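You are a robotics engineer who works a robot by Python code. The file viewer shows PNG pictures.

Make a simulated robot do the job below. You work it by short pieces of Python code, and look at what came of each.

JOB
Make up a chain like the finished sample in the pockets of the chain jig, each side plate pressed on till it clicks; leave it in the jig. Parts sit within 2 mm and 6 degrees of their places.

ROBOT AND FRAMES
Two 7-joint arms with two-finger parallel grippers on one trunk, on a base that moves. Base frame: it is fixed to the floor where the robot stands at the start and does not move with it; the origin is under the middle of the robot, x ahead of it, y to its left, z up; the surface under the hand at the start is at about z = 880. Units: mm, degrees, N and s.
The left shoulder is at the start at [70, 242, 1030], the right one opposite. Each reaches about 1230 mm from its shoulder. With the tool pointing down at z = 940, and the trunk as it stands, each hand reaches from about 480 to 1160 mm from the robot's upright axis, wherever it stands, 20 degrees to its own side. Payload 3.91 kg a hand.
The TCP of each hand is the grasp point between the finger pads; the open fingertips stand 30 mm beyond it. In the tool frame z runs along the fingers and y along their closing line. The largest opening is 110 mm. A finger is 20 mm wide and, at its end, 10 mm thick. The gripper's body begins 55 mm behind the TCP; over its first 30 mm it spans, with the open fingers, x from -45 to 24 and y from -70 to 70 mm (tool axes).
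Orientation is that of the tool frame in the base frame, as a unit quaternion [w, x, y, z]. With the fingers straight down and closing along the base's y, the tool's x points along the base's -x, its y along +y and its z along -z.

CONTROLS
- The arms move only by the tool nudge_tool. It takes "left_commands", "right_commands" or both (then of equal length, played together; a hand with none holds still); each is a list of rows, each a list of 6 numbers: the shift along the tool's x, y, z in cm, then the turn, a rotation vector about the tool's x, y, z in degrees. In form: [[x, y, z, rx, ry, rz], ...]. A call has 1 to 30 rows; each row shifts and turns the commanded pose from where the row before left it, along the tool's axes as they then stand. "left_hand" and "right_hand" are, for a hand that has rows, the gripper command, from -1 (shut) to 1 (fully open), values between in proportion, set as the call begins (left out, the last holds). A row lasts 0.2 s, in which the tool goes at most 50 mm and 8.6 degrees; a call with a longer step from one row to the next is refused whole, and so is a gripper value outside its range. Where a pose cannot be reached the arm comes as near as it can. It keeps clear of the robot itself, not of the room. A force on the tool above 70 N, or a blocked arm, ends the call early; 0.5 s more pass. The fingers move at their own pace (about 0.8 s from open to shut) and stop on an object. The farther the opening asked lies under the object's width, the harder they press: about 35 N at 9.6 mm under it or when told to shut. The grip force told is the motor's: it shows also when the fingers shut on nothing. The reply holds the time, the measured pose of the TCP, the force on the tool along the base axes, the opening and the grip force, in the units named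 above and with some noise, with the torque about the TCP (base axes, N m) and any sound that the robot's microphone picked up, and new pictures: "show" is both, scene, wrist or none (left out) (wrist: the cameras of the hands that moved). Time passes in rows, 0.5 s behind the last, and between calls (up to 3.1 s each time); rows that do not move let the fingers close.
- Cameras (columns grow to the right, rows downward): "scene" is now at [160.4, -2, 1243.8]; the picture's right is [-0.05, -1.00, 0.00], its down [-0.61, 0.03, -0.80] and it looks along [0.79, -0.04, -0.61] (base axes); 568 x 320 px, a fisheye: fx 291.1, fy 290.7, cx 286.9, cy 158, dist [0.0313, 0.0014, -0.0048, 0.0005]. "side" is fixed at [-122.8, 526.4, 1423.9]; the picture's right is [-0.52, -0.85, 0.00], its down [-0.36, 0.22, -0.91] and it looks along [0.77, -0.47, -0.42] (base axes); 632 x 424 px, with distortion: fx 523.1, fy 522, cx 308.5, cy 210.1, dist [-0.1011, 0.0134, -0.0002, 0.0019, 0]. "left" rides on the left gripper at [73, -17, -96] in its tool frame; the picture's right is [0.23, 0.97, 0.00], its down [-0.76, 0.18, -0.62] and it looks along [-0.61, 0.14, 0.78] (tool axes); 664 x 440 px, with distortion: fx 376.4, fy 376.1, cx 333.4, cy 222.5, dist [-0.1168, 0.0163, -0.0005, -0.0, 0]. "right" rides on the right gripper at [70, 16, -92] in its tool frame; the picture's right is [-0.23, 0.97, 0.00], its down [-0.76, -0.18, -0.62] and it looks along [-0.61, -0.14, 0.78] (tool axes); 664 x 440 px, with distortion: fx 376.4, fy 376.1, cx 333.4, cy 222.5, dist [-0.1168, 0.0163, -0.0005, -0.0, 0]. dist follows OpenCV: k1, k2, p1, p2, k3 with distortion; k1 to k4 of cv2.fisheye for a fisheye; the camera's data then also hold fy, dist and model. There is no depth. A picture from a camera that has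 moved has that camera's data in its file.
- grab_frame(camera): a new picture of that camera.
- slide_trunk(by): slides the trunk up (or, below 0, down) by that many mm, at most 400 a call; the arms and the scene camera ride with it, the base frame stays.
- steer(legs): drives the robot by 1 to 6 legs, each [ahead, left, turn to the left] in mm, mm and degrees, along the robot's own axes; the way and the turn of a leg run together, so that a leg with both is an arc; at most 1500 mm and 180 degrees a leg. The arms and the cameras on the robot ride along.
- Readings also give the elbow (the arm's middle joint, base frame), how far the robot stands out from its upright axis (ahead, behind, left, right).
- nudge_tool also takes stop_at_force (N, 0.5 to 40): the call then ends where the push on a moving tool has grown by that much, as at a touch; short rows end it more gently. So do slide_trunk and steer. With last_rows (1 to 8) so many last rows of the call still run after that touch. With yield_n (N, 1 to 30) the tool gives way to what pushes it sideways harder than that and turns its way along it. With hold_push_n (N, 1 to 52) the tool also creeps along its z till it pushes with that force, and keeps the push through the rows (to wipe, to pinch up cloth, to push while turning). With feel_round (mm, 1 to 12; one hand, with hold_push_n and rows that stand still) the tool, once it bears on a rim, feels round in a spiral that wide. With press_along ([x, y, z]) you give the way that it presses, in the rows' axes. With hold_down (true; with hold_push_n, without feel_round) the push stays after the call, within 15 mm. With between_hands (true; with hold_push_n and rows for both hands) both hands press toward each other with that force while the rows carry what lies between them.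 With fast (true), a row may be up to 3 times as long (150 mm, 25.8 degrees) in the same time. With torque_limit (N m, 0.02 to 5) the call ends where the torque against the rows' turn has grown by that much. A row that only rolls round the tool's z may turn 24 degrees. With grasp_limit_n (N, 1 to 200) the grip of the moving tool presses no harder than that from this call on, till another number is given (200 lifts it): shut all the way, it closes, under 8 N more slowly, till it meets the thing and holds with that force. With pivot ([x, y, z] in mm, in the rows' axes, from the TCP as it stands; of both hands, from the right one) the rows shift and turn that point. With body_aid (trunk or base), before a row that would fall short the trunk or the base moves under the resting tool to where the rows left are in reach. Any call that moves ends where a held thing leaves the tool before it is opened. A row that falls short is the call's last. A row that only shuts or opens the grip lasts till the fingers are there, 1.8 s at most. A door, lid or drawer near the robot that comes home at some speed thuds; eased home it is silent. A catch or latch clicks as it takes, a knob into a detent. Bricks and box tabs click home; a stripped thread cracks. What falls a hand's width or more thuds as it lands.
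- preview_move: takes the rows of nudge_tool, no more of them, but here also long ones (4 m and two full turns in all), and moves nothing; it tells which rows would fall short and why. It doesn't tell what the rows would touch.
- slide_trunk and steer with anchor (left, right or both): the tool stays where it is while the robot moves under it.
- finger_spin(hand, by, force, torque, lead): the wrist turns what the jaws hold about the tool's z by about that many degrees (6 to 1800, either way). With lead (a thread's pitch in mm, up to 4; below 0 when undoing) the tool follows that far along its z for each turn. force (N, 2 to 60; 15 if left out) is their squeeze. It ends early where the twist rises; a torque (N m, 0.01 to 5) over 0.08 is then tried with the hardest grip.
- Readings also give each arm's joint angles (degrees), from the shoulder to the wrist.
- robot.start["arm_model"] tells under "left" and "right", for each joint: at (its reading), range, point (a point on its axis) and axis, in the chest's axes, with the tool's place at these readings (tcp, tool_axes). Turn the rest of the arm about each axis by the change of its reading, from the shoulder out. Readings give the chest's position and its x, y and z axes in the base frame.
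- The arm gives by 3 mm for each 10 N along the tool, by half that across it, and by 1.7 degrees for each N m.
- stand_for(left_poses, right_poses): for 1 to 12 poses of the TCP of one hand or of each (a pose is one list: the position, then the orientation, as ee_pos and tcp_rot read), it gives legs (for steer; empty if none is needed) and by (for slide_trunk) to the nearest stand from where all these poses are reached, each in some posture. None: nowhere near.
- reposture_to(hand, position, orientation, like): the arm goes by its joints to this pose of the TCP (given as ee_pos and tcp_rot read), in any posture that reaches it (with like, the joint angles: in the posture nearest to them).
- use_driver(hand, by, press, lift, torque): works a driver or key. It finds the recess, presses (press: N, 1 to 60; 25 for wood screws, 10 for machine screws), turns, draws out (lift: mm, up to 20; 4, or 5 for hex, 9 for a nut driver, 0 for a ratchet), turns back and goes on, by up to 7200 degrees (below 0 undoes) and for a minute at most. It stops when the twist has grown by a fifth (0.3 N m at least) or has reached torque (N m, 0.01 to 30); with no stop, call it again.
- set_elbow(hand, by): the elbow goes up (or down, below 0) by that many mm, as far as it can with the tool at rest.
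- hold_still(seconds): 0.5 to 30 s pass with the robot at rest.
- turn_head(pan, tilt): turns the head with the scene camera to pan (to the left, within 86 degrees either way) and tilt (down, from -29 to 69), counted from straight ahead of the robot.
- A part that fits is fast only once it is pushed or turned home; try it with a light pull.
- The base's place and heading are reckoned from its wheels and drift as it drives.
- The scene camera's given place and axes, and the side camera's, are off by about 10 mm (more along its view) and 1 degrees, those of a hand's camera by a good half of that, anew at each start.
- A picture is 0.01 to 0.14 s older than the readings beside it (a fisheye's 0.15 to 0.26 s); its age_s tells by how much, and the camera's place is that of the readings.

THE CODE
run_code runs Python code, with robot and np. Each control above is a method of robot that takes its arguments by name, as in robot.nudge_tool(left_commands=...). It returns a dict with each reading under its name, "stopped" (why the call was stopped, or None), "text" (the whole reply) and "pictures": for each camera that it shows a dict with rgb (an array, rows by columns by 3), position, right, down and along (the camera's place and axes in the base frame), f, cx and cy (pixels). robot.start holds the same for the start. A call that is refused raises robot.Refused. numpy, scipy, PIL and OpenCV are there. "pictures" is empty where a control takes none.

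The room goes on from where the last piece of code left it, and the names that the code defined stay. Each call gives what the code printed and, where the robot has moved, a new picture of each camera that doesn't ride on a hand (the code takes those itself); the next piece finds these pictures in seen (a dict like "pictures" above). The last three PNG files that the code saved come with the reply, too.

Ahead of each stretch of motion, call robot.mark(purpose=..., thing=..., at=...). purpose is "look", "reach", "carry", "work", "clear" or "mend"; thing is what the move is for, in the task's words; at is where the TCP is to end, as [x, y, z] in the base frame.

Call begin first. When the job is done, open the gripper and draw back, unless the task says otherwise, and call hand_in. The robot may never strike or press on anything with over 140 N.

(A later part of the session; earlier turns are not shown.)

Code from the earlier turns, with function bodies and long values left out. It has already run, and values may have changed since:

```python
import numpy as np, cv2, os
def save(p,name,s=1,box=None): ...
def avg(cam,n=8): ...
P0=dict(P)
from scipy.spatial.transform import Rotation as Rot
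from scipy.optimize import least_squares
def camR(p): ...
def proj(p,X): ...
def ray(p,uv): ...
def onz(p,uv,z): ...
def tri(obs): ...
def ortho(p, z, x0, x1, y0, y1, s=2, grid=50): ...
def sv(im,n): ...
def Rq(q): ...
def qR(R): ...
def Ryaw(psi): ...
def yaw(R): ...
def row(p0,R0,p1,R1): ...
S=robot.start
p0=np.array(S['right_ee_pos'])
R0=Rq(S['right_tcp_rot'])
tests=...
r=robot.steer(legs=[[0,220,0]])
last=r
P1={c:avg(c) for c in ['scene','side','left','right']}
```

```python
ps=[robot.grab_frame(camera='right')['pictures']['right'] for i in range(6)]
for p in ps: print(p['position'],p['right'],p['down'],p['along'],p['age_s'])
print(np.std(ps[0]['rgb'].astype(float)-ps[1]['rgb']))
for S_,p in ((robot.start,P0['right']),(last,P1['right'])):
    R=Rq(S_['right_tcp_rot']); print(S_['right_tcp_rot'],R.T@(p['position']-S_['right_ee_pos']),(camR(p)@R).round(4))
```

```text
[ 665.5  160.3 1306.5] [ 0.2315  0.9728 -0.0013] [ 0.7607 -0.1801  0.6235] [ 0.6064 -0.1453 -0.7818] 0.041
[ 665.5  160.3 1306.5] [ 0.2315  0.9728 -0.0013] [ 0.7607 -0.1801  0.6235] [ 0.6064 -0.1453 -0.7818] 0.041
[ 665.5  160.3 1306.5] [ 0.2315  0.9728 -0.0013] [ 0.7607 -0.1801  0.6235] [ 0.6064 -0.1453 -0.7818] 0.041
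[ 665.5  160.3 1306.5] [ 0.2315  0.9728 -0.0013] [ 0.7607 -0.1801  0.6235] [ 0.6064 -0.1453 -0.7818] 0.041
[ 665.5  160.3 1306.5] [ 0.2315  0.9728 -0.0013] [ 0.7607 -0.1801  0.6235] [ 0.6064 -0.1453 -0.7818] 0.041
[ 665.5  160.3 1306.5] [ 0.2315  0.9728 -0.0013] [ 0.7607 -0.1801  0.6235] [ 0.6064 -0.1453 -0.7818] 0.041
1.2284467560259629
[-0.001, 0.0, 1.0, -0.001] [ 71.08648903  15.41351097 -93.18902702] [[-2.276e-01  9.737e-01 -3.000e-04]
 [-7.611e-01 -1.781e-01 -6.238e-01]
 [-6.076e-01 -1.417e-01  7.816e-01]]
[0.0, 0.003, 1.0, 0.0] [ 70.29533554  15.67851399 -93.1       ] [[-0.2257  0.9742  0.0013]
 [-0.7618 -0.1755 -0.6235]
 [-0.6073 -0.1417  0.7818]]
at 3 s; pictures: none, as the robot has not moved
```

```python
LOG=[]; V=[]
cmd={'p':np.array(last['right_ee_pos'],float),'R':Ryaw(yaw(Rq(last['right_tcp_rot'])))}
def grip(w): return float(np.clip(w/55-1,-1,1))
def brief(r):
    R=Rq(r['right_tcp_rot'])
    t=r['text']; extra=[l for l in t.split('\n') if not any(l.startswith(k) for k in ('left_','right_','trunk','robot x','stands','chest','head','time_s'))]
    print('t',r['time_s'],'pos',r['right_ee_pos'],'yaw %.2f'%yaw(R),'tilt',np.degrees(R[:2,2]).round(2),'F',r['right_contact_force'],'T',r['right_wrist_torque'],'w',r['right_gripper_width'],r['right_gripper_force'],'stop',r['stopped'],extra,'| err',(np.array(r['right_ee_pos'])-cmd['p']).round(1))
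def path_rows(wps,vmax=44,wmax=7.8,nmin=2,ease=True):
    # wps: list of (pos,yaw); smooth path through them from the commanded pose
    y0=yaw(cmd['R']); 
    if y0<-90: y0+=360
    Q=np.array([np.r_[cmd['p'],y0]]+[np.r_[p,y] for p,y in wps],float)
    seg=np.maximum(np.linalg.norm(np.diff(Q[:,:3],axis=0),axis=1)/vmax,np.abs(np.diff(Q[:,3]))/wmax)+1e-6
    s=np.r_[0,np.cumsum(seg)]; L=s[-1]
    n=max(nmin,int(np.ceil(L+(1.6 if ease else 0))))
    w=np.ones(n)
    if ease and n>=3: w[0]=.5; w[-1]=.35
    if ease and n>=5: w[-2]=.8
    u=np.r_[0,np.cumsum(w)]/w.sum()*L
    pts=np.stack([np.interp(u,s,Q[:,i]) for i in range(4)],1)
    rows=[];p,R=cmd['p'],cmd['R']
    for q in pts[1:]:
        R1=Ryaw(q[3]); rows.append(row(p,R,q[:3],R1)); p,R=q[:3],R1
    return rows,p,R
def go(wps,w=None,still=0,vmax=44,wmax=7.8,nmin=2,ease=True,quiet=False,**kw):
    global last
    rows,p,R=path_rows(wps,vmax,wmax,nmin,ease)
    rows+= [[0]*6]*still
    if w is not None: kw['right_hand']=grip(w)
    r=robot.nudge_tool(right_commands=rows,**kw)
    last=r; LOG.append(r)
    cmd['p'],cmd['R']=p.copy(),R
    if not quiet: brief(r)
    return r
def snap(tag,n=6):
    p=avg('right',n); p['tcp']=np.array(last['right_ee_pos']); p['Rt']=Rq(last['right_tcp_rot']); p['w']=last['right_gripper_width']; p['tag']=tag; p['cmd']=(cmd['p'].copy(),cmd['R'].copy()); p['t']=last['time_s']
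    V.append(p); return p
snap('start')
robot.mark(purpose="reach",thing="first pin link",at=[665,-72,930])
go([([700,70,1130],125)],w=32); save(snap('w1'),'a.png',2)
go([([678,-15,1055],68)]); save(snap('w2'),'b.png',2)
go([([665,-72,985],15)]); save(snap('w3'),'c.png',2)
for p in V: print(p['Rt'].T@(p['position']-p['tcp']),p['cmd'][1].T@(p['position']-p['cmd'][0]),Rot.from_matrix(camR(p)@p['Rt']).as_rotvec(degrees=True).round(2),Rot.from_matrix(camR(p)@p['cmd'][1]).as_rotvec(degrees=True).round(2))
print(last['right_joint angles'])
```

```text
t 5.4 pos [698.1, 68.2, 1131.6] yaw 125.49 tilt [-0.26 -0.25] F [-0.1, 0.3, -0.5] T [-0.01, 0.01, 0.02] w 31.8 0.0 stop None ["right joints allow a turn about the tool's z of: [250.0, -110.0]"] | err [-1.9 -1.8  1.6]
t 7.6 pos [677.3, -17.9, 1056.5] yaw 68.24 tilt [-0.28 -0.19] F [0.3, -0.6, -0.1] T [0.0, 0.0, 0.0] w 31.8 0.1 stop None ["right joints allow a turn about the tool's z of: [190.0, -160.0]"] | err [-0.7 -2.9  1.5]
t 9.8 pos [663.1, -75.2, 986.1] yaw 15.29 tilt [ 0.02 -0.11] F [0.5, 0.7, -0.3] T [0.02, 0.0, -0.01] w 31.8 0.1 stop None ["right joints allow a turn about the tool's z of: [140.0, -210.0]"] | err [-1.9 -3.2  1.1]
[ 70.29533554  15.67851399 -93.1       ] [ 70.29533554  15.67851399 -93.1       ] [ 27.38  34.57 -98.63] [ 27.38  34.57 -98.63]
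[ 70.17375049  16.11024803 -92.57059279] [ 70.01787238  13.50250152 -94.        ] [ 27.38  34.68 -98.87] [ 27.29  34.86 -98.26]
[ 69.77489968  14.60871826 -93.49737282] [ 67.3486214   15.06795259 -94.6       ] [ 27.45  34.44 -98.79] [ 27.63  34.73 -98.45]
[ 69.51672663  16.18739781 -93.48659193] [ 66.95760663  18.25181948 -94.6       ] [ 27.46  34.35 -98.7 ] [ 27.62  34.17 -98.47]
[123.2, 58.2, -112.5, 117.1, -72.6, 87.9, 39.6]
at 10 s; pictures: scene, side, a.png, b.png, c.png
```

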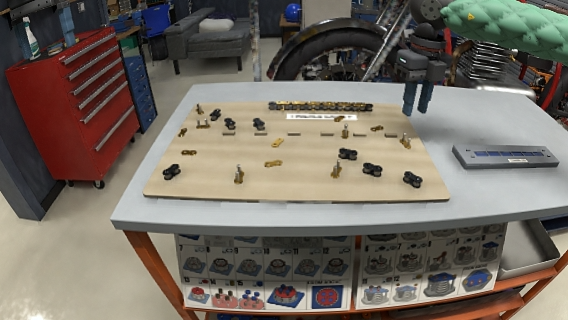

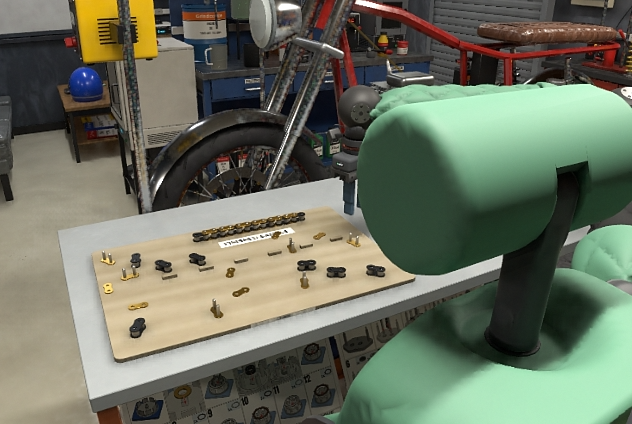

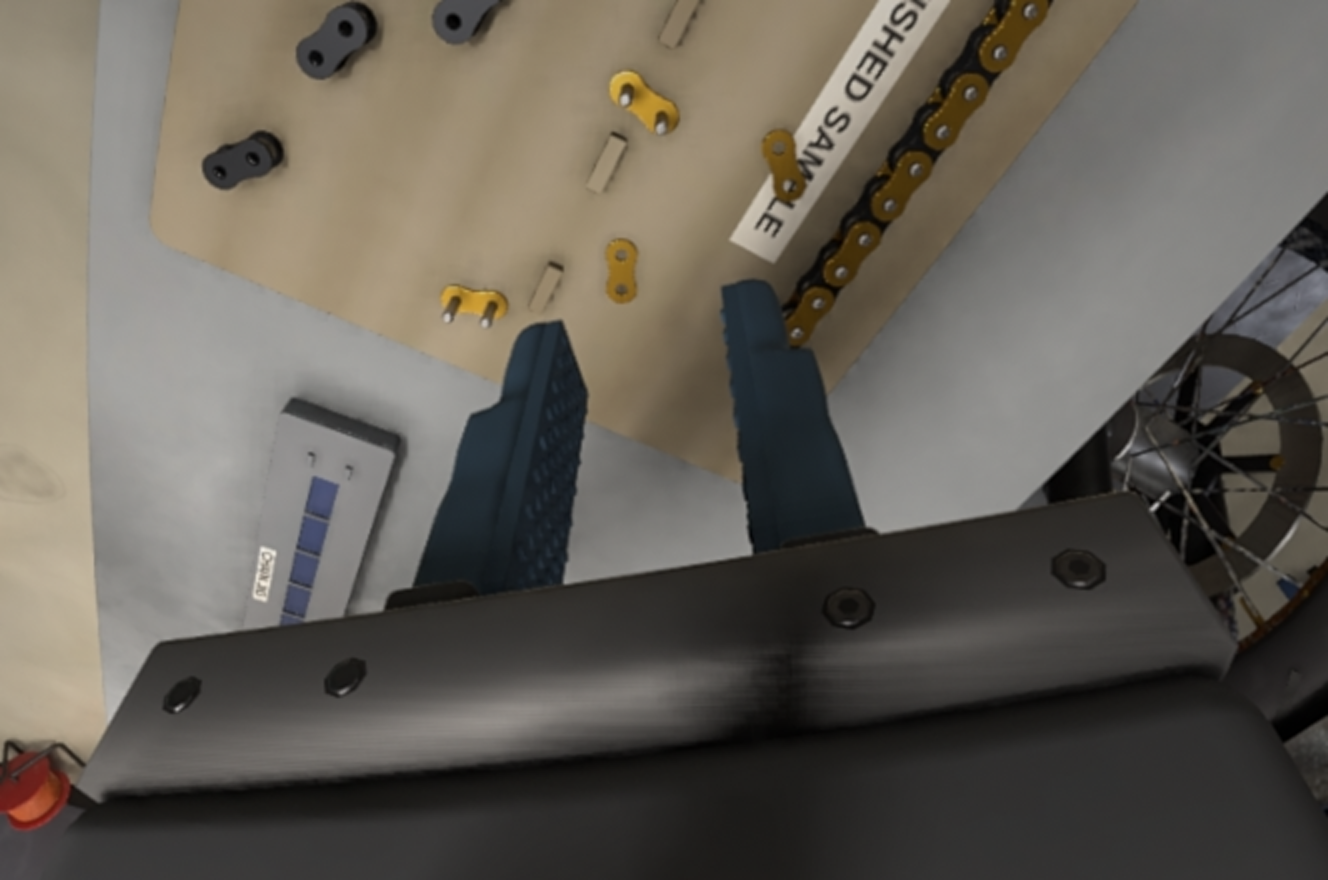

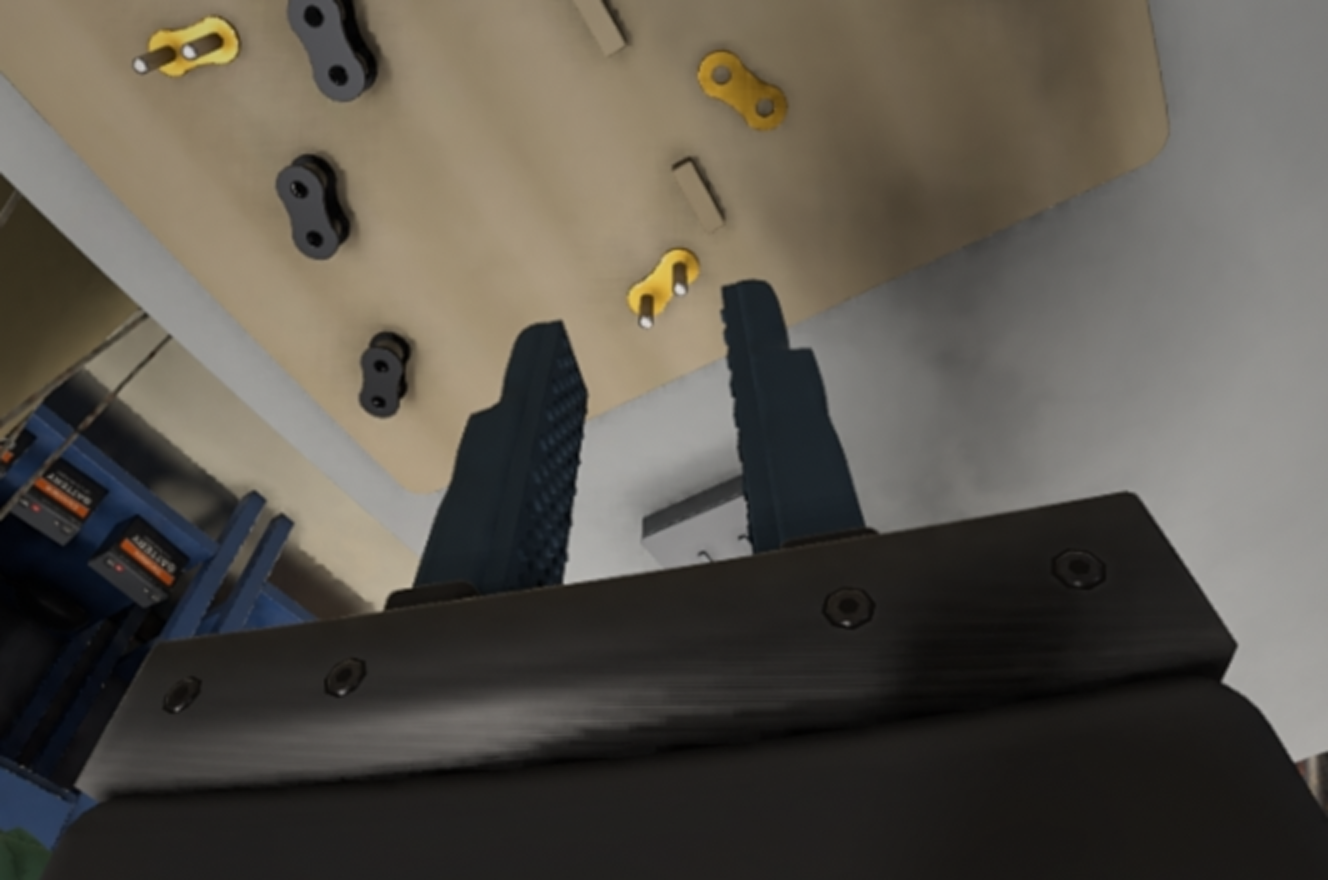

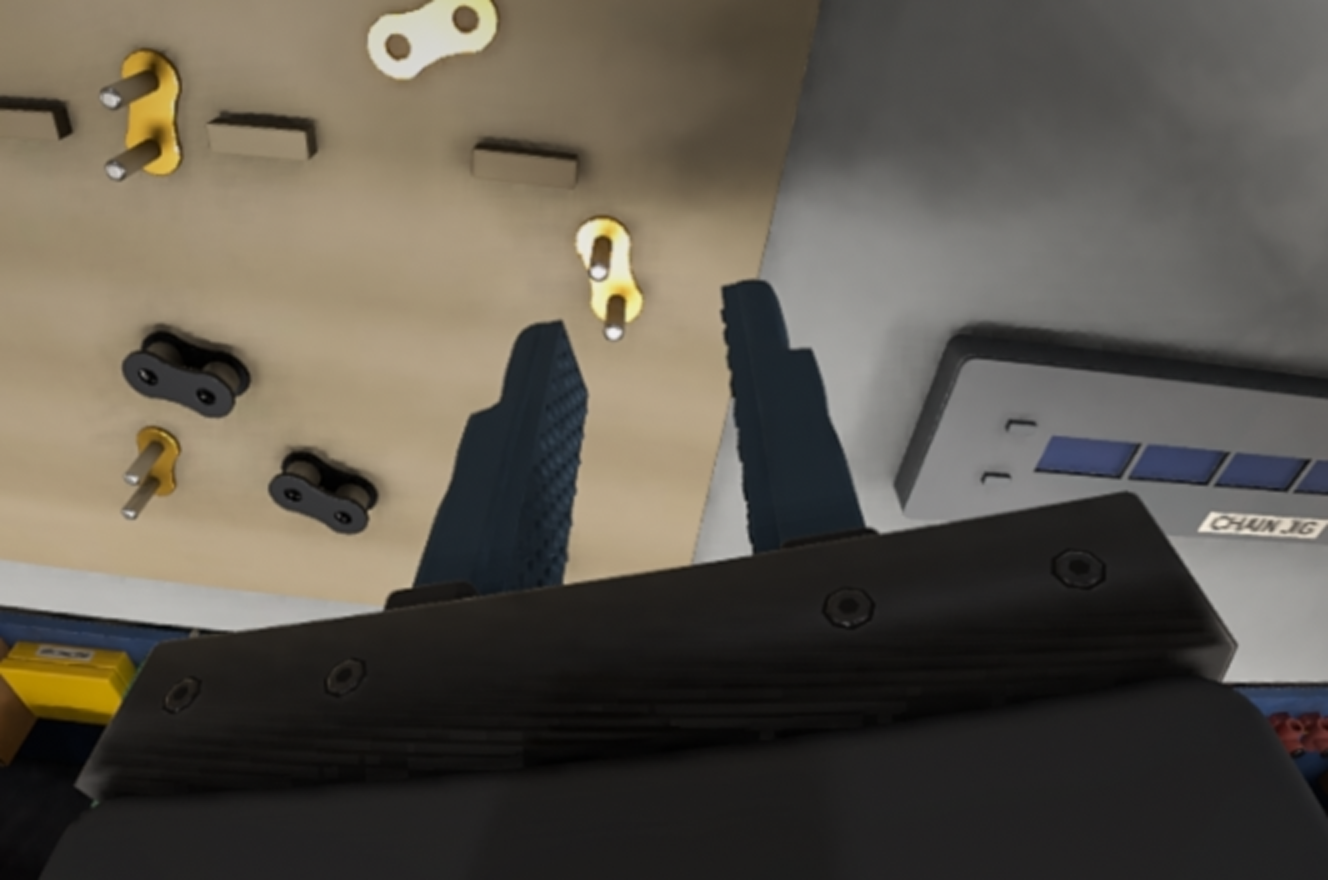

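```python
O={0:{'C1a':(376,86),'C1b':(353,106),'C2a':(536,134),'C2b':(521,158),'A1b':(235,22),'A2b':(484,43),'L1':(455,153),'L2':(465,196),
 **{'S%d'%i:v for i,v in enumerate([(437,252),(469,246),(501,241),(533,236),(564,232),(596,226),(630,222),(662,219),(696,214),(728,210)])}},
1:{'C1a':(621,255),'C1b':(621,290),'C2a':(778,148),'C2b':(789,186),'A1a':(448,317),'A1b':(486,322),'A2a':(626,101),'A2b':(661,128),'B1a':(220,172),'B1b':(253,159),'B2a':(316,58),'B2b':(345,28),'B3a':(453,21),'L1':(730,239),'L2':(774,262),
 **{'S%d'%i:v for i,v in enumerate([(797,333),(817,303),(841,272),(864,241),(890,205),(915,170),(942,132),(970,93),(1000,52),(1030,12)])}},
2:{'C1a':(721,74),'C1b':(765,107),'A1a':(645,321),'A1b':(680,288),'A3a':(140,65),'A3b':(189,51),'B1a':(378,401),'B1b':(381,366),'B2a':(314,239),'B2b':(299,188),'B3a':(338,75),'B3b':(314,16)},
3:{'C1a':(398,46),'C1b':(465,18),'A1a':(614,331),'A1b':(598,271),'A2a':(114,171),'A2b':(109,98),'A3a':(129,513),'A3b':(132,476),'B2a':(343,517),'B2b':(293,494),'B3a':(205,396),'B3b':(148,376)}}
O={i:{k:(np.array(v)+.5)/2-.5 for k,v in o.items()} for i,o in O.items()}
def corr(p,h):
    q=dict(p); R=camR(p); u,_,vt=np.linalg.svd(R); R=u@vt
    q['position']=p['position']+R.T@h[:3]; R2=Rot.from_rotvec(np.radians(h[3:6])).as_matrix()@R
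    q['right'],q['down'],q['along']=R2; return q
names=sorted({k for o in O.values() for k in o})
X0=np.array([tri([(V[i],o[k]) for i,o in O.items() if k in o])[0] for k in names])
def res(x):
    h=x[:6];X=x[6:].reshape(-1,3);out=[]
    for i,o in O.items():
        q=corr(V[i],h); idx=[names.index(k) for k in o]
        out.append((proj(q,X[idx])-np.array(list(o.values()))).ravel())
    out.append(h[:3]/5*.4); out.append(h[3:]/.6*.4)
    return np.concatenate(out)
s=least_squares(res,np.r_[np.zeros(6),X0.ravel()])
print('rms0',np.sqrt(np.mean(res(np.r_[np.zeros(6),X0.ravel()])**2)),'rms',np.sqrt(np.mean(s.fun**2)),s.x[:6].round(2))
C=np.linalg.inv(s.jac.T@s.jac)*.35**2; print(np.sqrt(np.diag(C))[:6].round(2))
XB=dict(zip(names,s.x[6:].reshape(-1,3)))
for k in names: print(k,XB[k].round(1))
for k in ['A1','A2','A3','B1','B2','B3','C1','C2']: print(k,np.linalg.norm(XB[k+'a']-XB[k+'b']).round(2))
print(np.linalg.norm(XB['S0']-XB['S9'])/9)
H=s.x[:6]
```

```text
rms0 3.1897467771217527 rms 0.21063335815779494 [ 2.59 -9.5  -8.03  0.14 -0.62  0.35]
[0.85 2.78 3.44 0.09 0.19 0.06]
A1a [637.8 -66.3 891.3]
A1b [656.8 -61.7 891.8]
A2a [683.2  65.8 892.7]
A2b [701.7  60.9 892.1]
A3a [556.5 112.  891.8]
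A3b [573.7 103.9 890.8]
B1a [517.  -34.4 885.9]
B1b [531.7 -22.6 885.5]
B2a [553.5  32.6 885.7]
B2b [563.5  49.1 884.9]
B3a [605.9  67.7 885.6]
B3b [613.3  85.3 885.5]
C1a [709.4  -9.4 873.5]
C1b [716.3 -27.3 873.7]
C2a [770.6  55.7 816.3]
C2b [752.8  70.3 931.7]
L1 [759.5  13.9 858. ]
L2 [793.2   2.6 835.3]
S0 [808.8 -11.7 880.4]
S1 [806.2  12.  889.5]
S2 [802.7  36.2 903.4]
S3 [800.3  57.3 913.6]
S4 [804.1  74.4 908.3]
S5 [800.2  94.6 920.5]
S6 [807.6 110.8 906.6]
S7 [811.4 128.6 902.2]
S8 [811.6 147.6 905.4]
S9 [812.  165.2 908.8]
A1 19.57
A2 19.1
A3 19.04
B1 18.82
B2 19.35
B3 19.07
C1 19.2
C2 117.66
19.916853337662864
at 10 s; pictures: none, as the robot has not moved
```

```python
def crop(p,c,r=30,s=8,g=1.0,ticks=True):
    im=p['rgb'] if isinstance(p,dict) else p
    rx,ry=(r,r) if np.isscalar(r) else r
    x0,y0=int(round(c[0]))-rx,int(round(c[1]))-ry
    M=np.array([[s,0,-(x0-.5)*s-.5],[0,s,-(y0-.5)*s-.5]],float)
    o=cv2.warpAffine(im,M,(2*rx*s,2*ry*s),flags=cv2.INTER_CUBIC)
    if g!=1: o=(255*(o/255.)**g).astype(np.uint8)
    if ticks:
        for x in range(-(-x0//10)*10,x0+2*rx,10):
            X=int(M[0,0]*x+M[0,2]); cv2.line(o,(X,0),(X,6),(255,0,0),1); cv2.putText(o,str(x),(X-12,17),0,.38,(255,0,0),1)
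        for y in range(-(-y0//10)*10,y0+2*ry,10):
            Y=int(M[1,1]*y+M[1,2]); cv2.line(o,(0,Y),(6,Y),(255,0,0),1); cv2.putText(o,str(y),(8,Y+4),0,.38,(255,0,0),1)
    return o,M
a=np.vstack([np.hstack([crop(V[0],(195,200),40,8,.6)[0],crop(V[0],(470,145),40,8,.6)[0]]),np.hstack([crop(V[1],(275,180),40,8,.6)[0],crop(V[1],(375,165),40,8,.6)[0]])])
sv(a,'a.png')
a=np.vstack([np.hstack([crop(V[3],(305,138),40,8)[0],crop(V[3],(72,58),40,8)[0]]),np.hstack([crop(V[3],(93,187),40,8,.6)[0],crop(V[3],(216,30),40,8)[0]])])
sv(a,'b.png')
sv(crop(V[3],(560,215),(110,60),6)[0],'c.png')
```

```text
at 10 s; pictures: a.png, b.png, c.png
```

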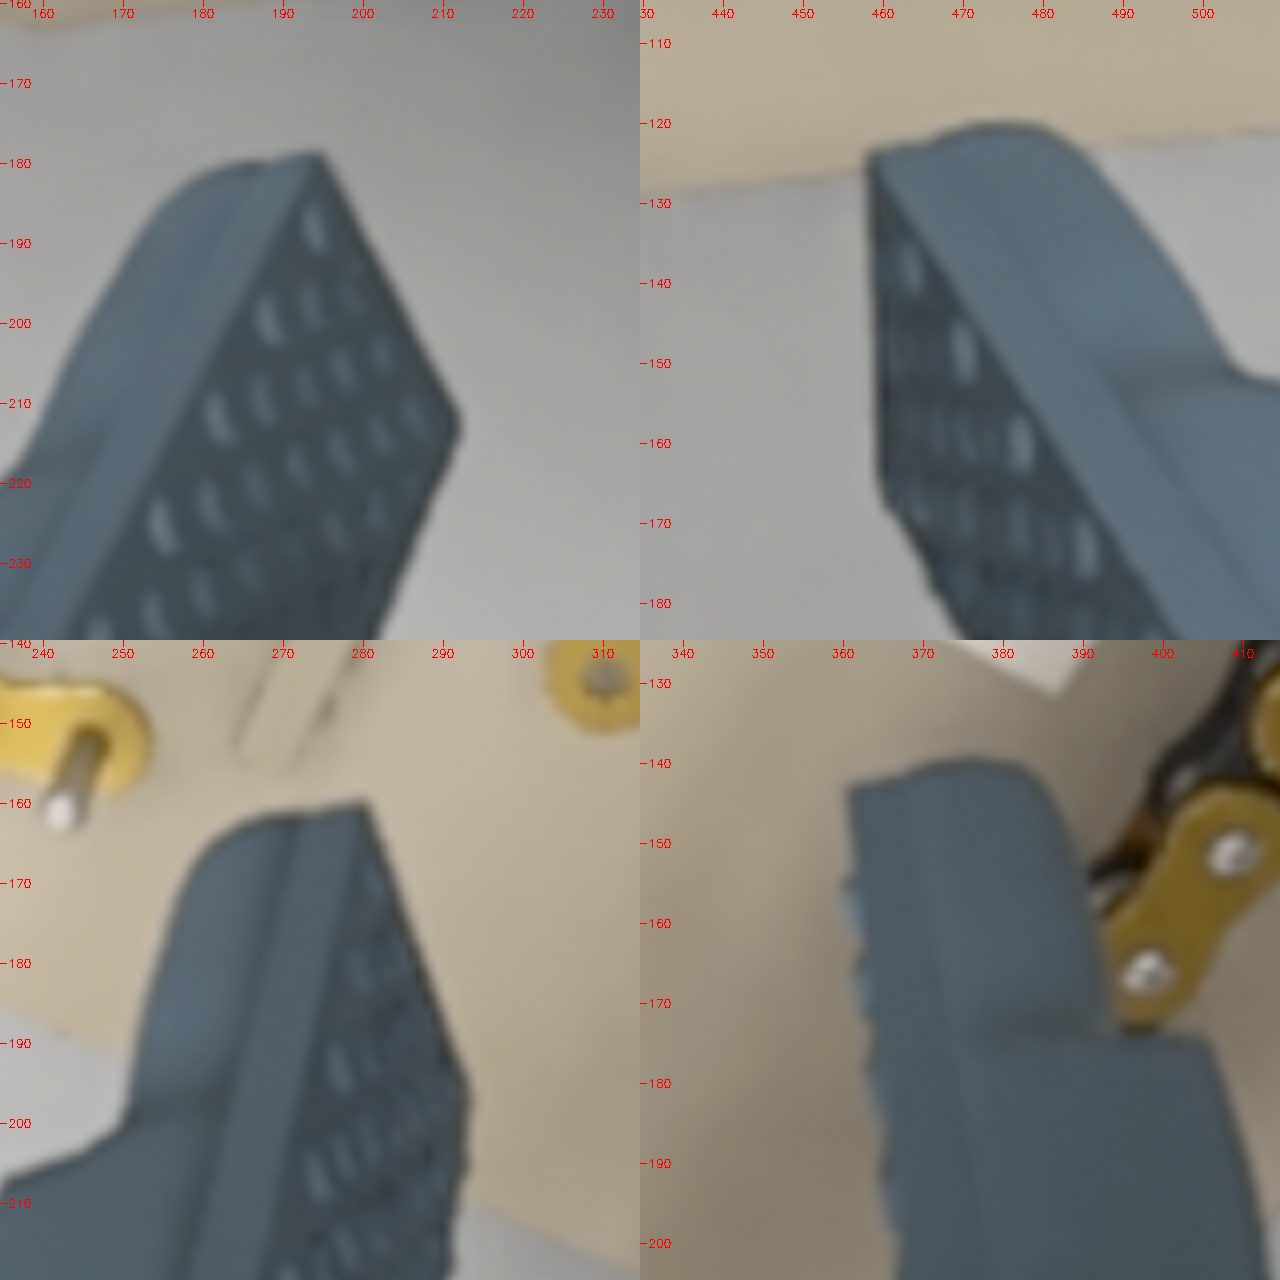

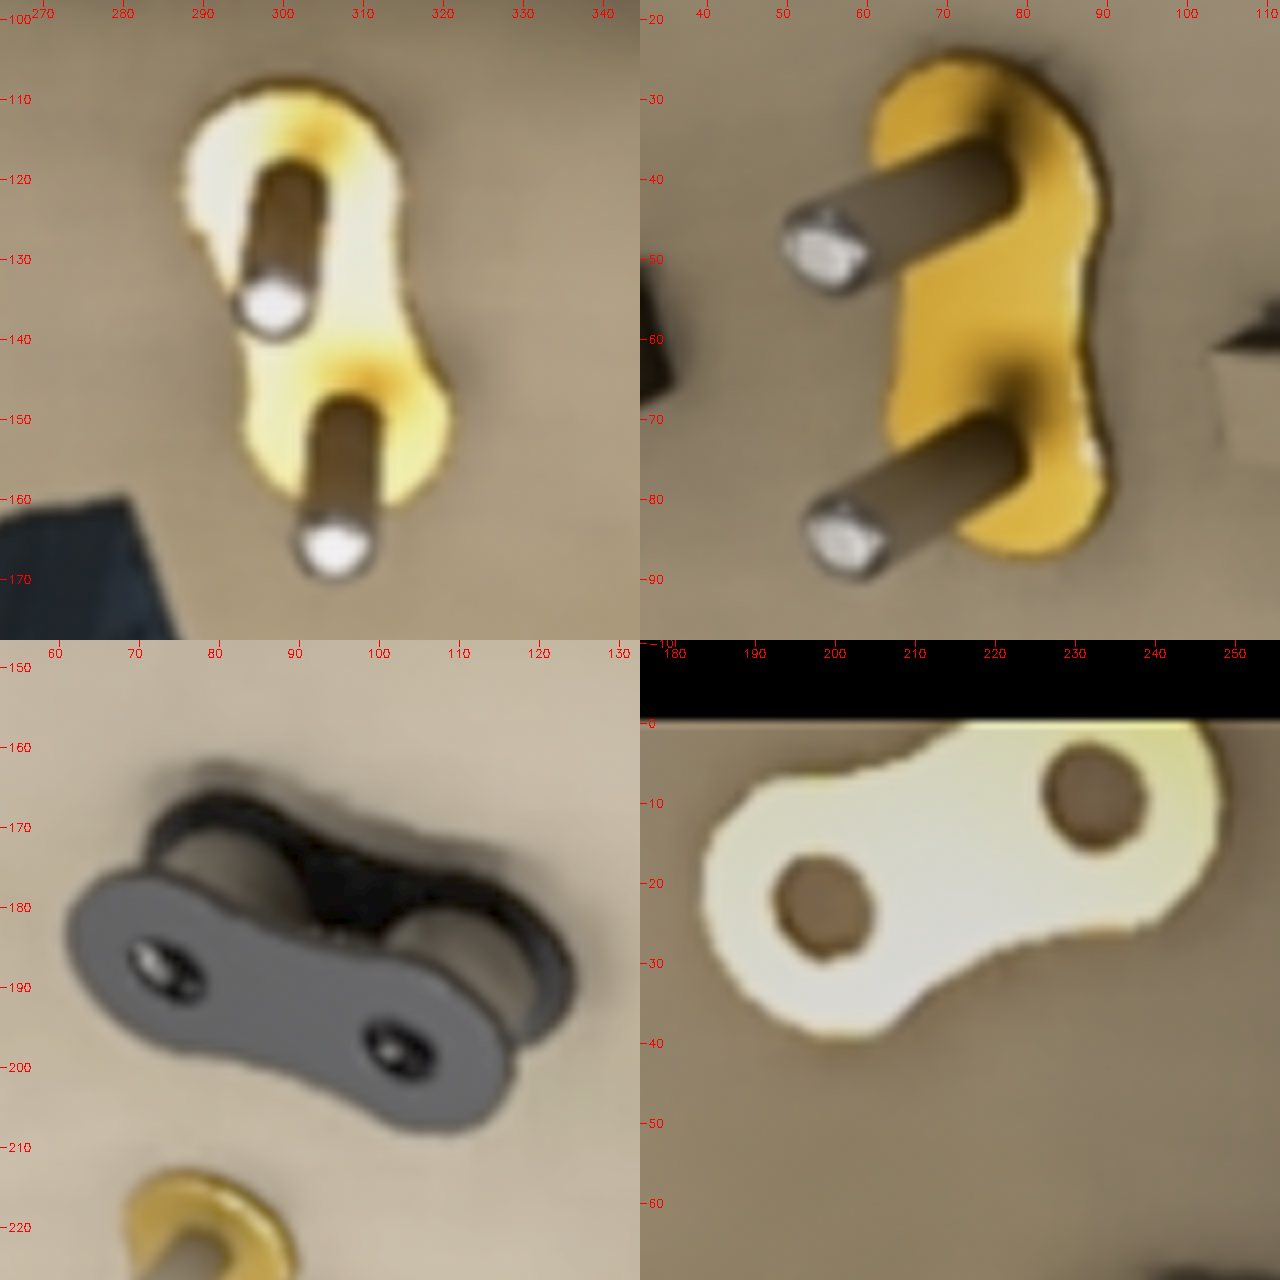

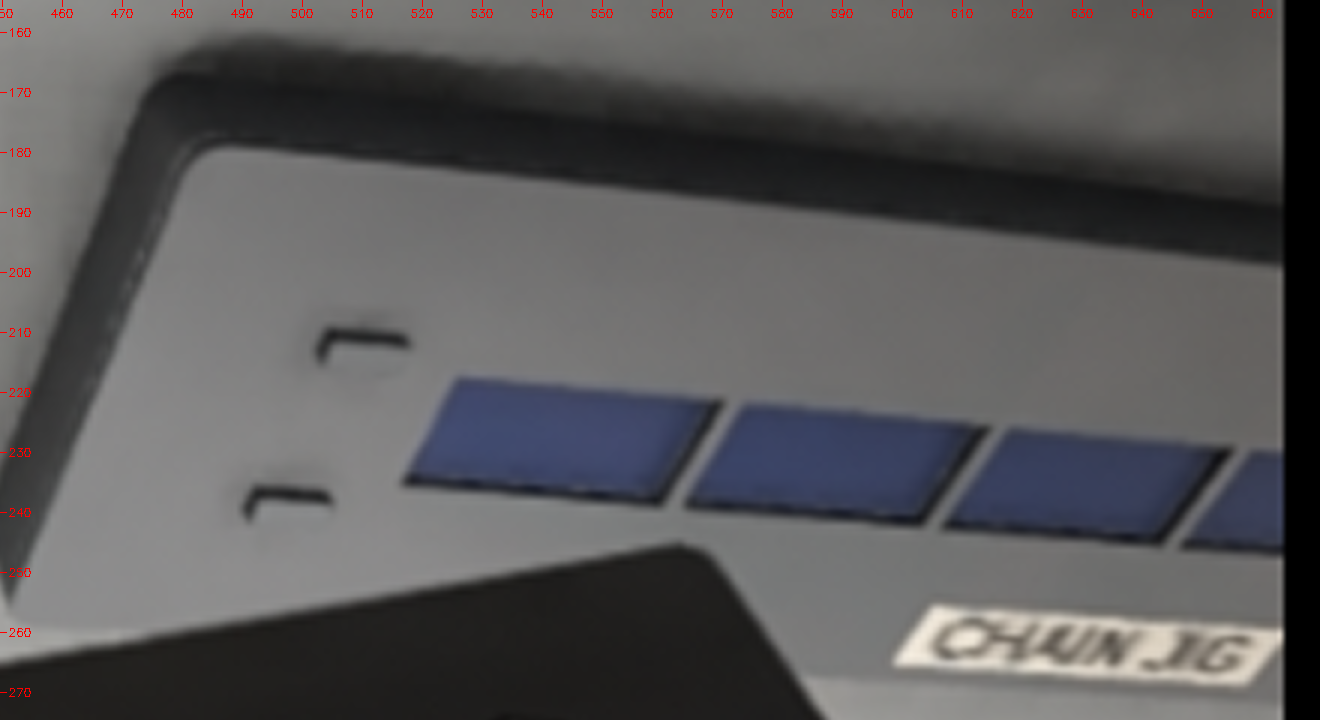

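```python
def orth(R):
    u,_,vt=np.linalg.svd(R); return u@vt
def mount():
    Rs=Rot.from_matrix([orth(camR(p))@p['Rt'] for p in V]).mean().as_matrix()   # tool -> cam
    t=np.mean([(orth(camR(p)).T@Rs).T@(p['position']-p['tcp']) for p in V],0)
    return Rs,t
MR,Mt=mount(); print(MR.round(4),Mt)
def toolpose(p):
    R=orth(camR(p)).T@MR; return p['position']-R@Mt,R
def toolcam(h):
    q=dict(V[0]); q['position']=Mt; q['right'],q['down'],q['along']=MR; return corr(q,h)
FO=[(1,-1,110,(194.8,178.6)),(-1,-1,110,(212.4,212.7)),(1,1,110,(457.8,123.7)),(-1,1,110,(459.7,166.7)),(1,-1,31.8,(280.4,159.6)),(-1,-1,31.8,(293.4,196.4)),(1,1,31.8,(360.3,143.1))]
for i in (0,1):
    for k in list(O[i]):
        if k[0] in 'SL' or k.startswith('C2'): O[i].pop(k)
names=sorted({k for o in O.values() for k in o})
X0=np.array([XB[k] for k in names])
def res(x):
    h=x[:6];a,dl,zt=x[6:9];X=x[9:].reshape(-1,3);out=[]
    for i,o in O.items():
        q=corr(V[i],h); idx=[names.index(k) for k in o]
        out.append((proj(q,X[idx])-np.array(list(o.values()))).ravel())
    q=toolcam(h)
    out.append(np.concatenate([proj(q,[sx*a,sy*(w/2+dl),zt])-uv for sx,sy,w,uv in FO])*.6)
    out.append(h[:3]/6*.3); out.append(h[3:]/.6*.3); out.append([(zt-30)/.3*.3,dl/1*.3])
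    return np.concatenate(out)
s=least_squares(res,np.r_[H,10,0,30,X0.ravel()])
print('rms',np.sqrt(np.mean(s.fun**2)),s.x[:9].round(2)); print(s.fun[-22:].round(2))
C=np.linalg.inv(s.jac.T@s.jac)*.3**2; print(np.sqrt(np.diag(C))[:9].round(2))
XB=dict(zip(names,s.x[9:].reshape(-1,3)))
for k in names: print(k,XB[k].round(1))
for k in ['A1','A2','A3','B1','B2','B3','C1']: print(k,np.linalg.norm(XB[k+'a']-XB[k+'b']).round(2))
H=s.x[:6]; print(toolcam(H)['position'])
for p in V: 
    t,R=toolpose(p); print(t.round(2),yaw(R).round(2),np.degrees(R[:2,2]).round(2),p['tcp'],p['cmd'][0])
```

```text
[[-2.270e-01  9.739e-01 -3.000e-04]
 [-7.617e-01 -1.778e-01 -6.231e-01]
 [-6.069e-01 -1.412e-01  7.822e-01]] [ 69.94028314  15.64646652 -93.16396162]
rms 0.2371416296758439 [  3.08   1.29 -18.13  -0.13  -0.37   0.21   9.71   1.09  30.03]
[-0.02 -0.27  0.2   0.12 -0.07  0.32 -0.4  -0.42 -0.19  0.06 -0.08  0.48
  0.22  0.01  0.15  0.06 -0.91 -0.06 -0.19  0.1   0.03  0.33]
[0.24 0.25 0.59 0.06 0.07 0.05 0.1  0.15 0.3 ]
A1a [637.2 -66.  906.5]
A1b [656.1 -61.6 907.1]
A2a [682.8  65.3 908.1]
A2b [701.2  60.5 907.5]
A3a [556.6 112.  906.6]
A3b [573.8 103.8 905.8]
B1a [516.4 -34.1 900.4]
B1b [531.2 -22.4 900.1]
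B2a [553.4  32.7 900.6]
B2b [563.4  49.2 899.8]
B3a [605.8  67.5 900.7]
B3b [613.3  85.  900.8]
C1a [708.7  -9.6 889. ]
C1b [715.5 -27.5 889.1]
A1 19.44
A2 19.0
A3 19.09
B1 18.85
B2 19.29
B3 18.98
C1 19.11
[  79.25845259   20.97472922 -108.14599219]
[ 735.39  144.18 1213.38] 179.74 [ 0.01 -0.1 ] [ 735.7  144.2 1213.4] [ 735.7  144.2 1213.4]
[ 698.1    68.42 1131.1 ] 125.32 [-0.29 -0.35] [ 698.1   68.2 1131.6] [ 700.   70. 1130.]
[ 676.39  -17.68 1056.8 ] 68.22 [-0.21 -0.21] [ 677.3  -17.9 1056.5] [ 678.  -15. 1055.]
[662.98 -76.09 986.32] 15.39 [ 0.1  -0.19] [663.1 -75.2 986.1] [665. -72. 985.]
at 10 s; pictures: none, as the robot has not moved
```

```python
def cam(p): return corr(p,H)
def rect(p,c,z,ang=0,r=(25,15),s=12,g=1.0,grid=5):
    # local top view: picture right = link axis (ang), up = ang+90
    ca,sa=np.cos(np.radians(ang)),np.sin(np.radians(ang))
    u=(np.arange(int(2*r[0]*s))+.5)/s-r[0]; v=r[1]-(np.arange(int(2*r[1]*s))+.5)/s
    U,W=np.meshgrid(u,v); X=np.stack([c[0]+ca*U-sa*W,c[1]+sa*U+ca*W,z+0*U],-1)
    uv=proj(p,X).astype(np.float32); im=cv2.remap(p['rgb'],uv[...,0],uv[...,1],cv2.INTER_CUBIC)
    if g!=1: im=(255*(im/255.)**g).astype(np.uint8)
    if grid:
        for a in np.arange(-(r[0]//grid)*grid,r[0],grid):
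            for b in np.arange(-(r[1]//grid)*grid,r[1],grid):
                cv2.circle(im,(int((a+r[0])*s),int((r[1]-b)*s)),2 if (a==0 or b==0) else 1,(255,0,0),-1)
    return im
def pa(k):
    a,b=XB[k+'a'],XB[k+'b']; return (a+b)/2,np.degrees(np.arctan2(*(b-a)[1::-1]))
ims=[]
for k,z,vs in (('C1',889,(2,3)),('A1',889,(2,3)),('B3',900.7,(2,3))):
    c,an=pa(k); print(k,c,an); ims.append(np.hstack([rect(cam(V[i]),c,z,an,s=13,g=.7) for i in vs]))
sv(np.vstack(ims),'a.png')
# jig
for uv1,uv3 in (((313.5/2,476/2),(516.7,235.3)),((339/2,484/2),(525.7,217.6))):
    print(tri([(cam(V[1]),uv1),(cam(V[3]),uv3)]))
sv(crop(V[1],(155,260),(50,60),9)[0],'b.png')
```

```text
C1 [712.07101309 -18.54555011 889.00724734] -69.19952250822232
A1 [646.62601637 -63.78613762 906.81358132] 13.15741747441526
B3 [609.56324749  76.25959768 900.77466852] 66.96736428093355
(array([ 581.05382568, -215.66768895,  895.5166983 ]), [array([ 0.1, -0.1]), array([0.2, 0.3])])
(array([ 597.06577834, -216.56251358,  895.17916667]), [array([ 0., -0.]), array([0.1, 0.1])])
at 10 s; pictures: a.png, b.png
```

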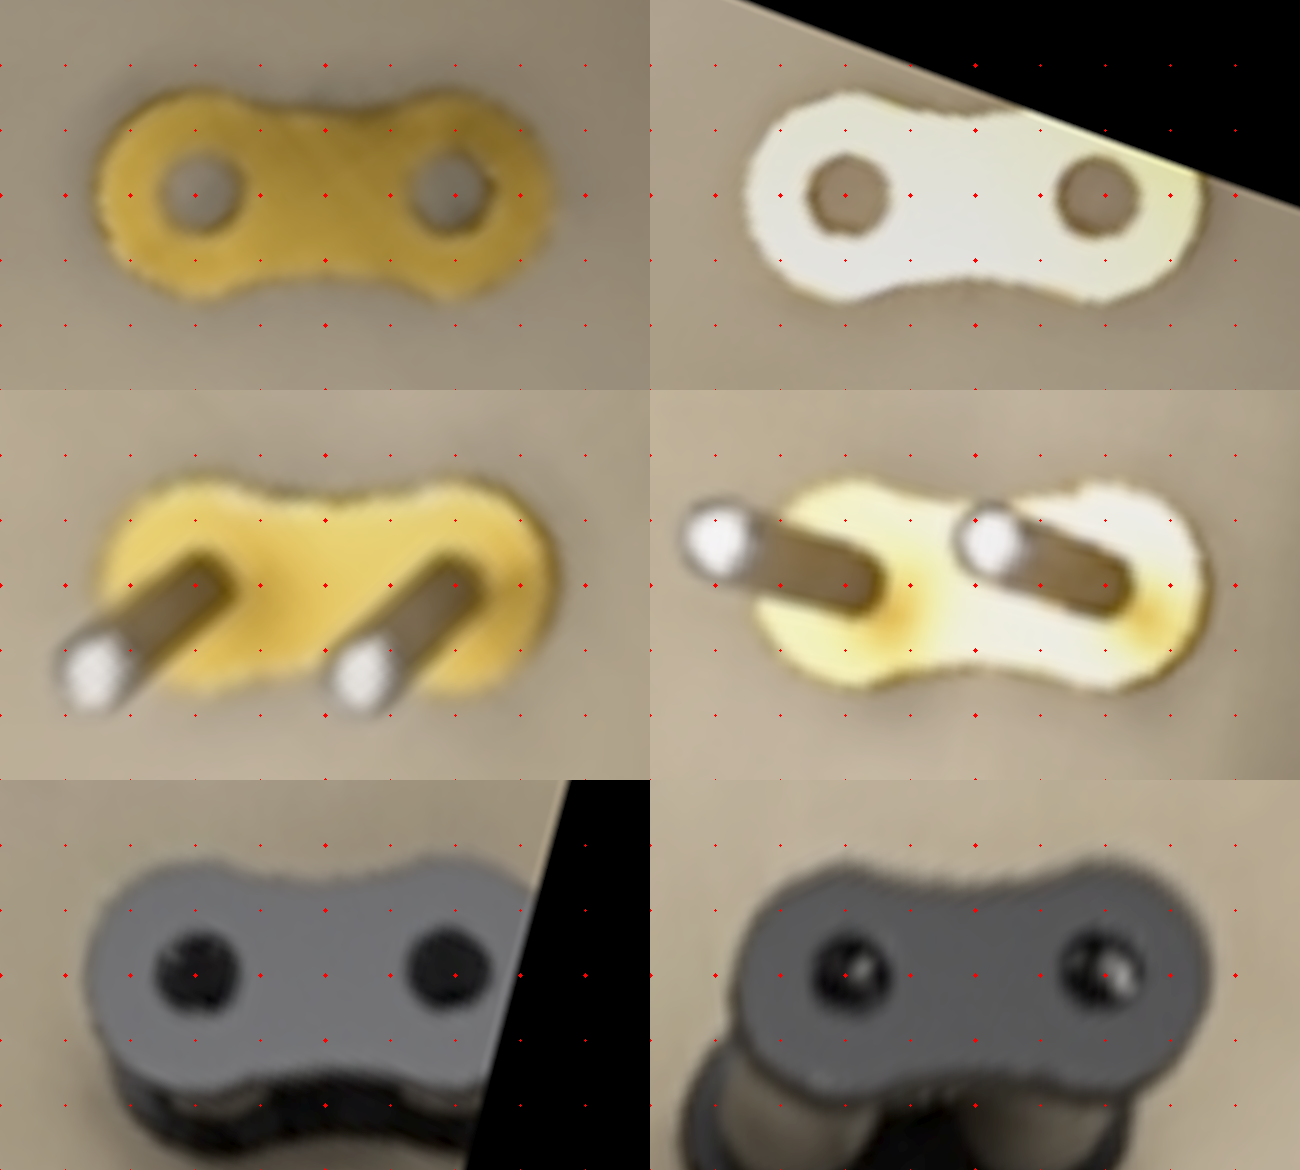

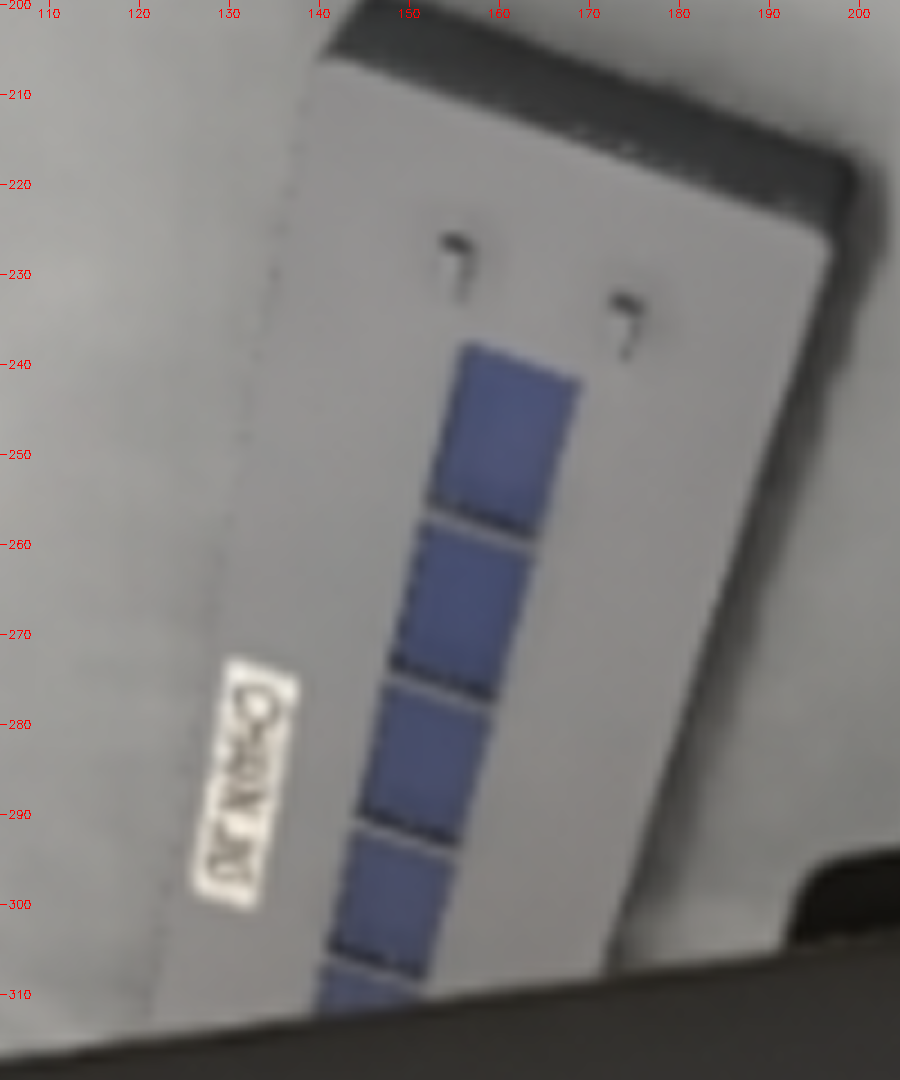

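```python
from scipy.ndimage import map_coordinates, gaussian_filter1d
PI=19.05; HP=PI/2
def arc(cx,r,z,a0,a1,n,sgn,grp):
    a=np.radians(np.linspace(a0,a1,n,endpoint=(abs(a1-a0)<359)))
    return [(cx+r*np.cos(t),r*np.sin(t),z,sgn*np.cos(t),sgn*np.sin(t),grp) for t in a]
def outline(R,wv,z,grp=0,g2=3):
    o=arc(HP,R,z,-100,100,25,1,grp)+arc(-HP,R,z,80,280,25,1,grp)
    for sg in (1,-1):
        for x in np.linspace(-4,4,7):
            o.append((x,sg*(wv+.022*x*x),z,-.044*x,sg,g2))
    return o
# columns: x,y,z,nx,ny,group ; z=0 is the top face of the plate
MOD={'C':np.array(outline(7.9,6.2,0)+arc(HP,3.2,0,0,360,24,-1,1)+arc(-HP,3.2,0,0,360,24,-1,1)),
     'B':np.array(outline(9.0,7.1,0)+arc(HP,3.2,0,0,360,24,-1,1)+arc(-HP,3.2,0,0,360,24,-1,1)),
     'A':np.array(outline(7.9,6.2,0)+arc(HP,2.15,18,0,360,20,1,2)+arc(-HP,2.15,18,0,360,20,1,2))}
def place(m,pose,d=None):
    x,y,z,th=pose[:4]; c,s=np.cos(np.radians(th)),np.sin(np.radians(th)); R=np.array([[c,-s,0],[s,c,0],[0,0,1]])
    N=np.c_[m[:,3:5],np.zeros(len(m))]; X=m[:,:3].copy()
    if d is not None: X=X+N*np.asarray(d)[m[:,5].astype(int)][:,None]
    return X@R.T+[x,y,z],N@R.T
def fingermask(p,margin=2):
    q=toolcam(H); w=p['w']/2+1.0; m=np.zeros((440,664),np.uint8)
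    for sy in (1,-1):
        for (z0,z1,t,hx) in ((30,5,11,10),(12,-60,18,11.5)):
            pts=[[sx*hx,sy*(w+tt),z] for sx in (1,-1) for tt in (-.6,t) for z in (z0,z1)]
            cv2.fillConvexPoly(m,cv2.convexHull(np.round(proj(q,pts)).astype(np.int32)),1)
    cv2.fillPoly(m,[np.array([[40,390],[78,318],[190,300],[440,262],[566,243],[620,320],[664,380],[664,440],[0,440]])],1)
    return cv2.dilate(m,np.ones((2*margin+1,)*2,np.uint8))
def pinmask(q,pose,z0=0,z1=15.5,r=3.4):
    m=np.zeros((440,664),np.uint8)
    for cx in (HP,-HP):
        X,_=place(np.array(arc(cx,r,z0,0,360,16,1,0)+arc(cx,r,z1+2.5,0,360,16,1,0)),pose)
        cv2.fillConvexPoly(m,cv2.convexHull(np.round(proj(q,X)).astype(np.int32)),1)
    return m
def edges(q,X,N,rng,img=None,sign=None):
    uv=proj(q,X); T=np.cross([0,0,1.],N); t=proj(q,X+.05*T)-uv; t/=np.linalg.norm(t,axis=1,keepdims=True)
    n=np.c_[t[:,1],-t[:,0]]; n*=np.sign(np.sum(n*(proj(q,X+.05*N)-uv),1))[:,None]
    ss=np.arange(-rng-2,rng+2.01,.25); im=np.sqrt(q['rgb'].astype(np.float32)*255) if img is None else img
    pr=0
    for o in (-.7,0,.7):
        G=uv[:,None]+n[:,None]*ss[None,:,None]+o*t[:,None]
        pr=pr+cv2.remap(im.astype(np.float32),G[...,0].astype(np.float32),G[...,1].astype(np.float32),cv2.INTER_CUBIC)/3
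    g=gaussian_filter1d(pr,2,axis=1,order=1)*4
    gm=np.linalg.norm(g,axis=2)
    if sign is not None:
        sg=np.asarray(sign)[:,None]; gm=np.where(sg*g.sum(2)<0,0,gm)
    sc=gm*np.exp(-.5*(ss/rng)**2); pk=(gm>=np.roll(gm,1,1))&(gm>=np.roll(gm,-1,1))&(np.abs(ss)<=rng)
    i=np.argmax(sc*pk,1); i=np.clip(i,1,len(ss)-2); k=np.arange(len(i)); a,b,c=gm[k,i-1],gm[k,i],gm[k,i+1]
    off=ss[i]+.25*np.clip(.5*(a-c)/(a-2*b+c-1e-9),-1,1)
    return uv+n*off[:,None],n,b*pk[k,i]
def fit(kind,pose,views,freez=False,rngs=(5,3,2,1.5),extra=None,model=None,prior=None,useg=None,zsig=None):
    # views: corrected cameras (in the frame of pose)
    m=MOD[kind] if model is None else model; pose=np.array(pose,float); D=np.zeros((len(views),4)); p00=pose.copy()
    fm=[fingermask(q) for q in views]
    for rng in rngs:
        ob=[]
        for j,q in enumerate(views):
            X,N=place(m,pose,D[j]); vd=q['position']-X; vd/=np.linalg.norm(vd,axis=1,keepdims=True)
            face=np.sum(vd*N,1); uv=proj(q,X); ui=np.clip(np.round(uv).astype(int),0,[663,439])
            ok=(uv[:,0]>4)&(uv[:,0]<659)&(uv[:,1]>4)&(uv[:,1]<435)&(fm[j][ui[:,1],ui[:,0]]==0)
            g=m[:,5]
            ok&=(face<.13)|(g==2)|((g==1)&(kind=='B'))
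            if kind=='A': ok&=(g==2)|(pinmask(q,pose)[ui[:,1],ui[:,0]]==0)
            if extra is not None: ok&=extra(q,X,m,ui)
            if useg is not None: ok&=np.isin(g,useg)
            sign=np.where(g==2,-1,np.where((g==1)&(kind=='B'),-1,0))
            e,n,st=edges(q,X,N,rng,sign=sign); ok&=st>2.0
            ob.append((ok,e,n,np.minimum(st/8,1)**.5))
        def rs(x):
            out=[]
            for j,(q,(ok,e,n,w)) in enumerate(zip(views,ob)):
                X,_=place(m[ok],x[:4],x[4+4*j:8+4*j]); out.append(np.sum((proj(q,X)-e[ok])*n[ok],1)*w[ok])
            out.append(x[4:]/(.2 if rng>2.5 else .35)*.5); out.append([(x[2]-p00[2])*(.01 if freez else 100)])
            out.append((x[[0,1,3]]-p00[[0,1,3]])*(.01 if prior is None else prior))
            return np.concatenate(out)
        s=least_squares(rs,np.r_[pose,D.ravel()],loss='soft_l1',f_scale=.35); pose=s.x[:4]; D=s.x[4:].reshape(-1,4)
    n=sum(o[0].sum() for o in ob)
    return dict(pose=pose,D=D,ob=ob,rms=float(np.sqrt(np.mean(s.fun[:n]**2))),n=int(n),views=views,m=m)
def show(f,j=0,r=(42,52),s=6,g=.7):
    q=f['views'][j]; X,_=place(f['m'],f['pose'],f['D'][j]); uv=proj(q,X); im,M=crop(q,(uv.max(0)+uv.min(0))/2,r,s,g)
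    ok,e,_,_=f['ob'][j]
    for a,b,k in zip(uv,e,ok):
        cv2.circle(im,tuple(np.round(M@np.r_[a,1]).astype(int).tolist()),1,(0,255,0) if k else (0,120,255),-1)
        if k: cv2.circle(im,tuple(np.round(M@np.r_[b,1]).astype(int).tolist()),1,(255,0,0),-1)
    return im
def rep(k,f): print(k,f['pose'].round(2),'rms %.2f n %d'%(f['rms'],f['n']),f['D'].round(2).tolist())
ims=[]
for k,z,vs in (('C1',889,(1,2,3)),('A1',889,(1,2,3)),('B3',900.7,(1,2,3))):
    c,an=pa(k); f=fit(k[0],[c[0],c[1],z,an],[cam(V[i]) for i in vs],freez=True); rep(k,f)
    for i in vs: rep('   %d'%i,fit(k[0],f['pose'],[cam(V[i])]))
    ims.append(np.hstack([show(f,j,(36,36)) for j in range(3)]))
sv(np.vstack(ims),'a.png')
```

```text
C1 [711.9  -18.52 889.06 -69.49] rms 0.36 n 223 [[-0.18, -0.04, 0.0, 0.21], [0.06, 0.01, -0.0, -0.09], [-0.02, 0.05, 0.0, 0.05]]
   1 [711.56 -18.24 889.06 -69.42] rms 0.19 n 75 [[-0.01, 0.18, 0.0, 0.19]]
   2 [712.27 -18.44 889.06 -70.27] rms 0.37 n 83 [[0.16, 0.12, 0.0, 0.28]]
   3 [711.85 -18.47 889.06 -69.42] rms 0.17 n 67 [[-0.04, 0.02, 0.0, 0.04]]
A1 [646.66 -63.74 889.47  12.82] rms 0.45 n 203 [[-0.04, 0.0, -0.19, -1.08], [-0.06, 0.0, -0.21, 0.17], [-0.34, 0.0, -0.22, -0.04]]
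   1 [646.25 -63.49 889.47  12.38] rms 0.38 n 65 [[-0.04, -0.0, -0.35, -0.71]]
   2 [646.82 -63.97 889.47  12.78] rms 0.32 n 66 [[-0.23, -0.0, -0.18, -0.02]]
   3 [646.7  -63.68 889.47  12.74] rms 0.29 n 73 [[-0.35, 0.0, -0.22, -0.04]]
B3 [609.46  76.25 900.85  67.92] rms 0.26 n 207 [[-0.19, 0.42, 0.0, 0.2], [0.01, 0.17, -0.0, 0.21], [-0.38, 0.16, 0.0, -0.23]]
   1 [609.21  76.36 900.85  69.12] rms 0.17 n 54 [[-0.19, 0.42, 0.0, 0.46]]
   2 [609.34  76.16 900.85  68.14] rms 0.20 n 73 [[-0.08, 0.19, 0.0, 0.14]]
   3 [609.59  76.31 900.85  67.59] rms 0.32 n 83 [[-0.37, 0.13, 0.0, -0.14]]
at 10 s; pictures: a.png
```

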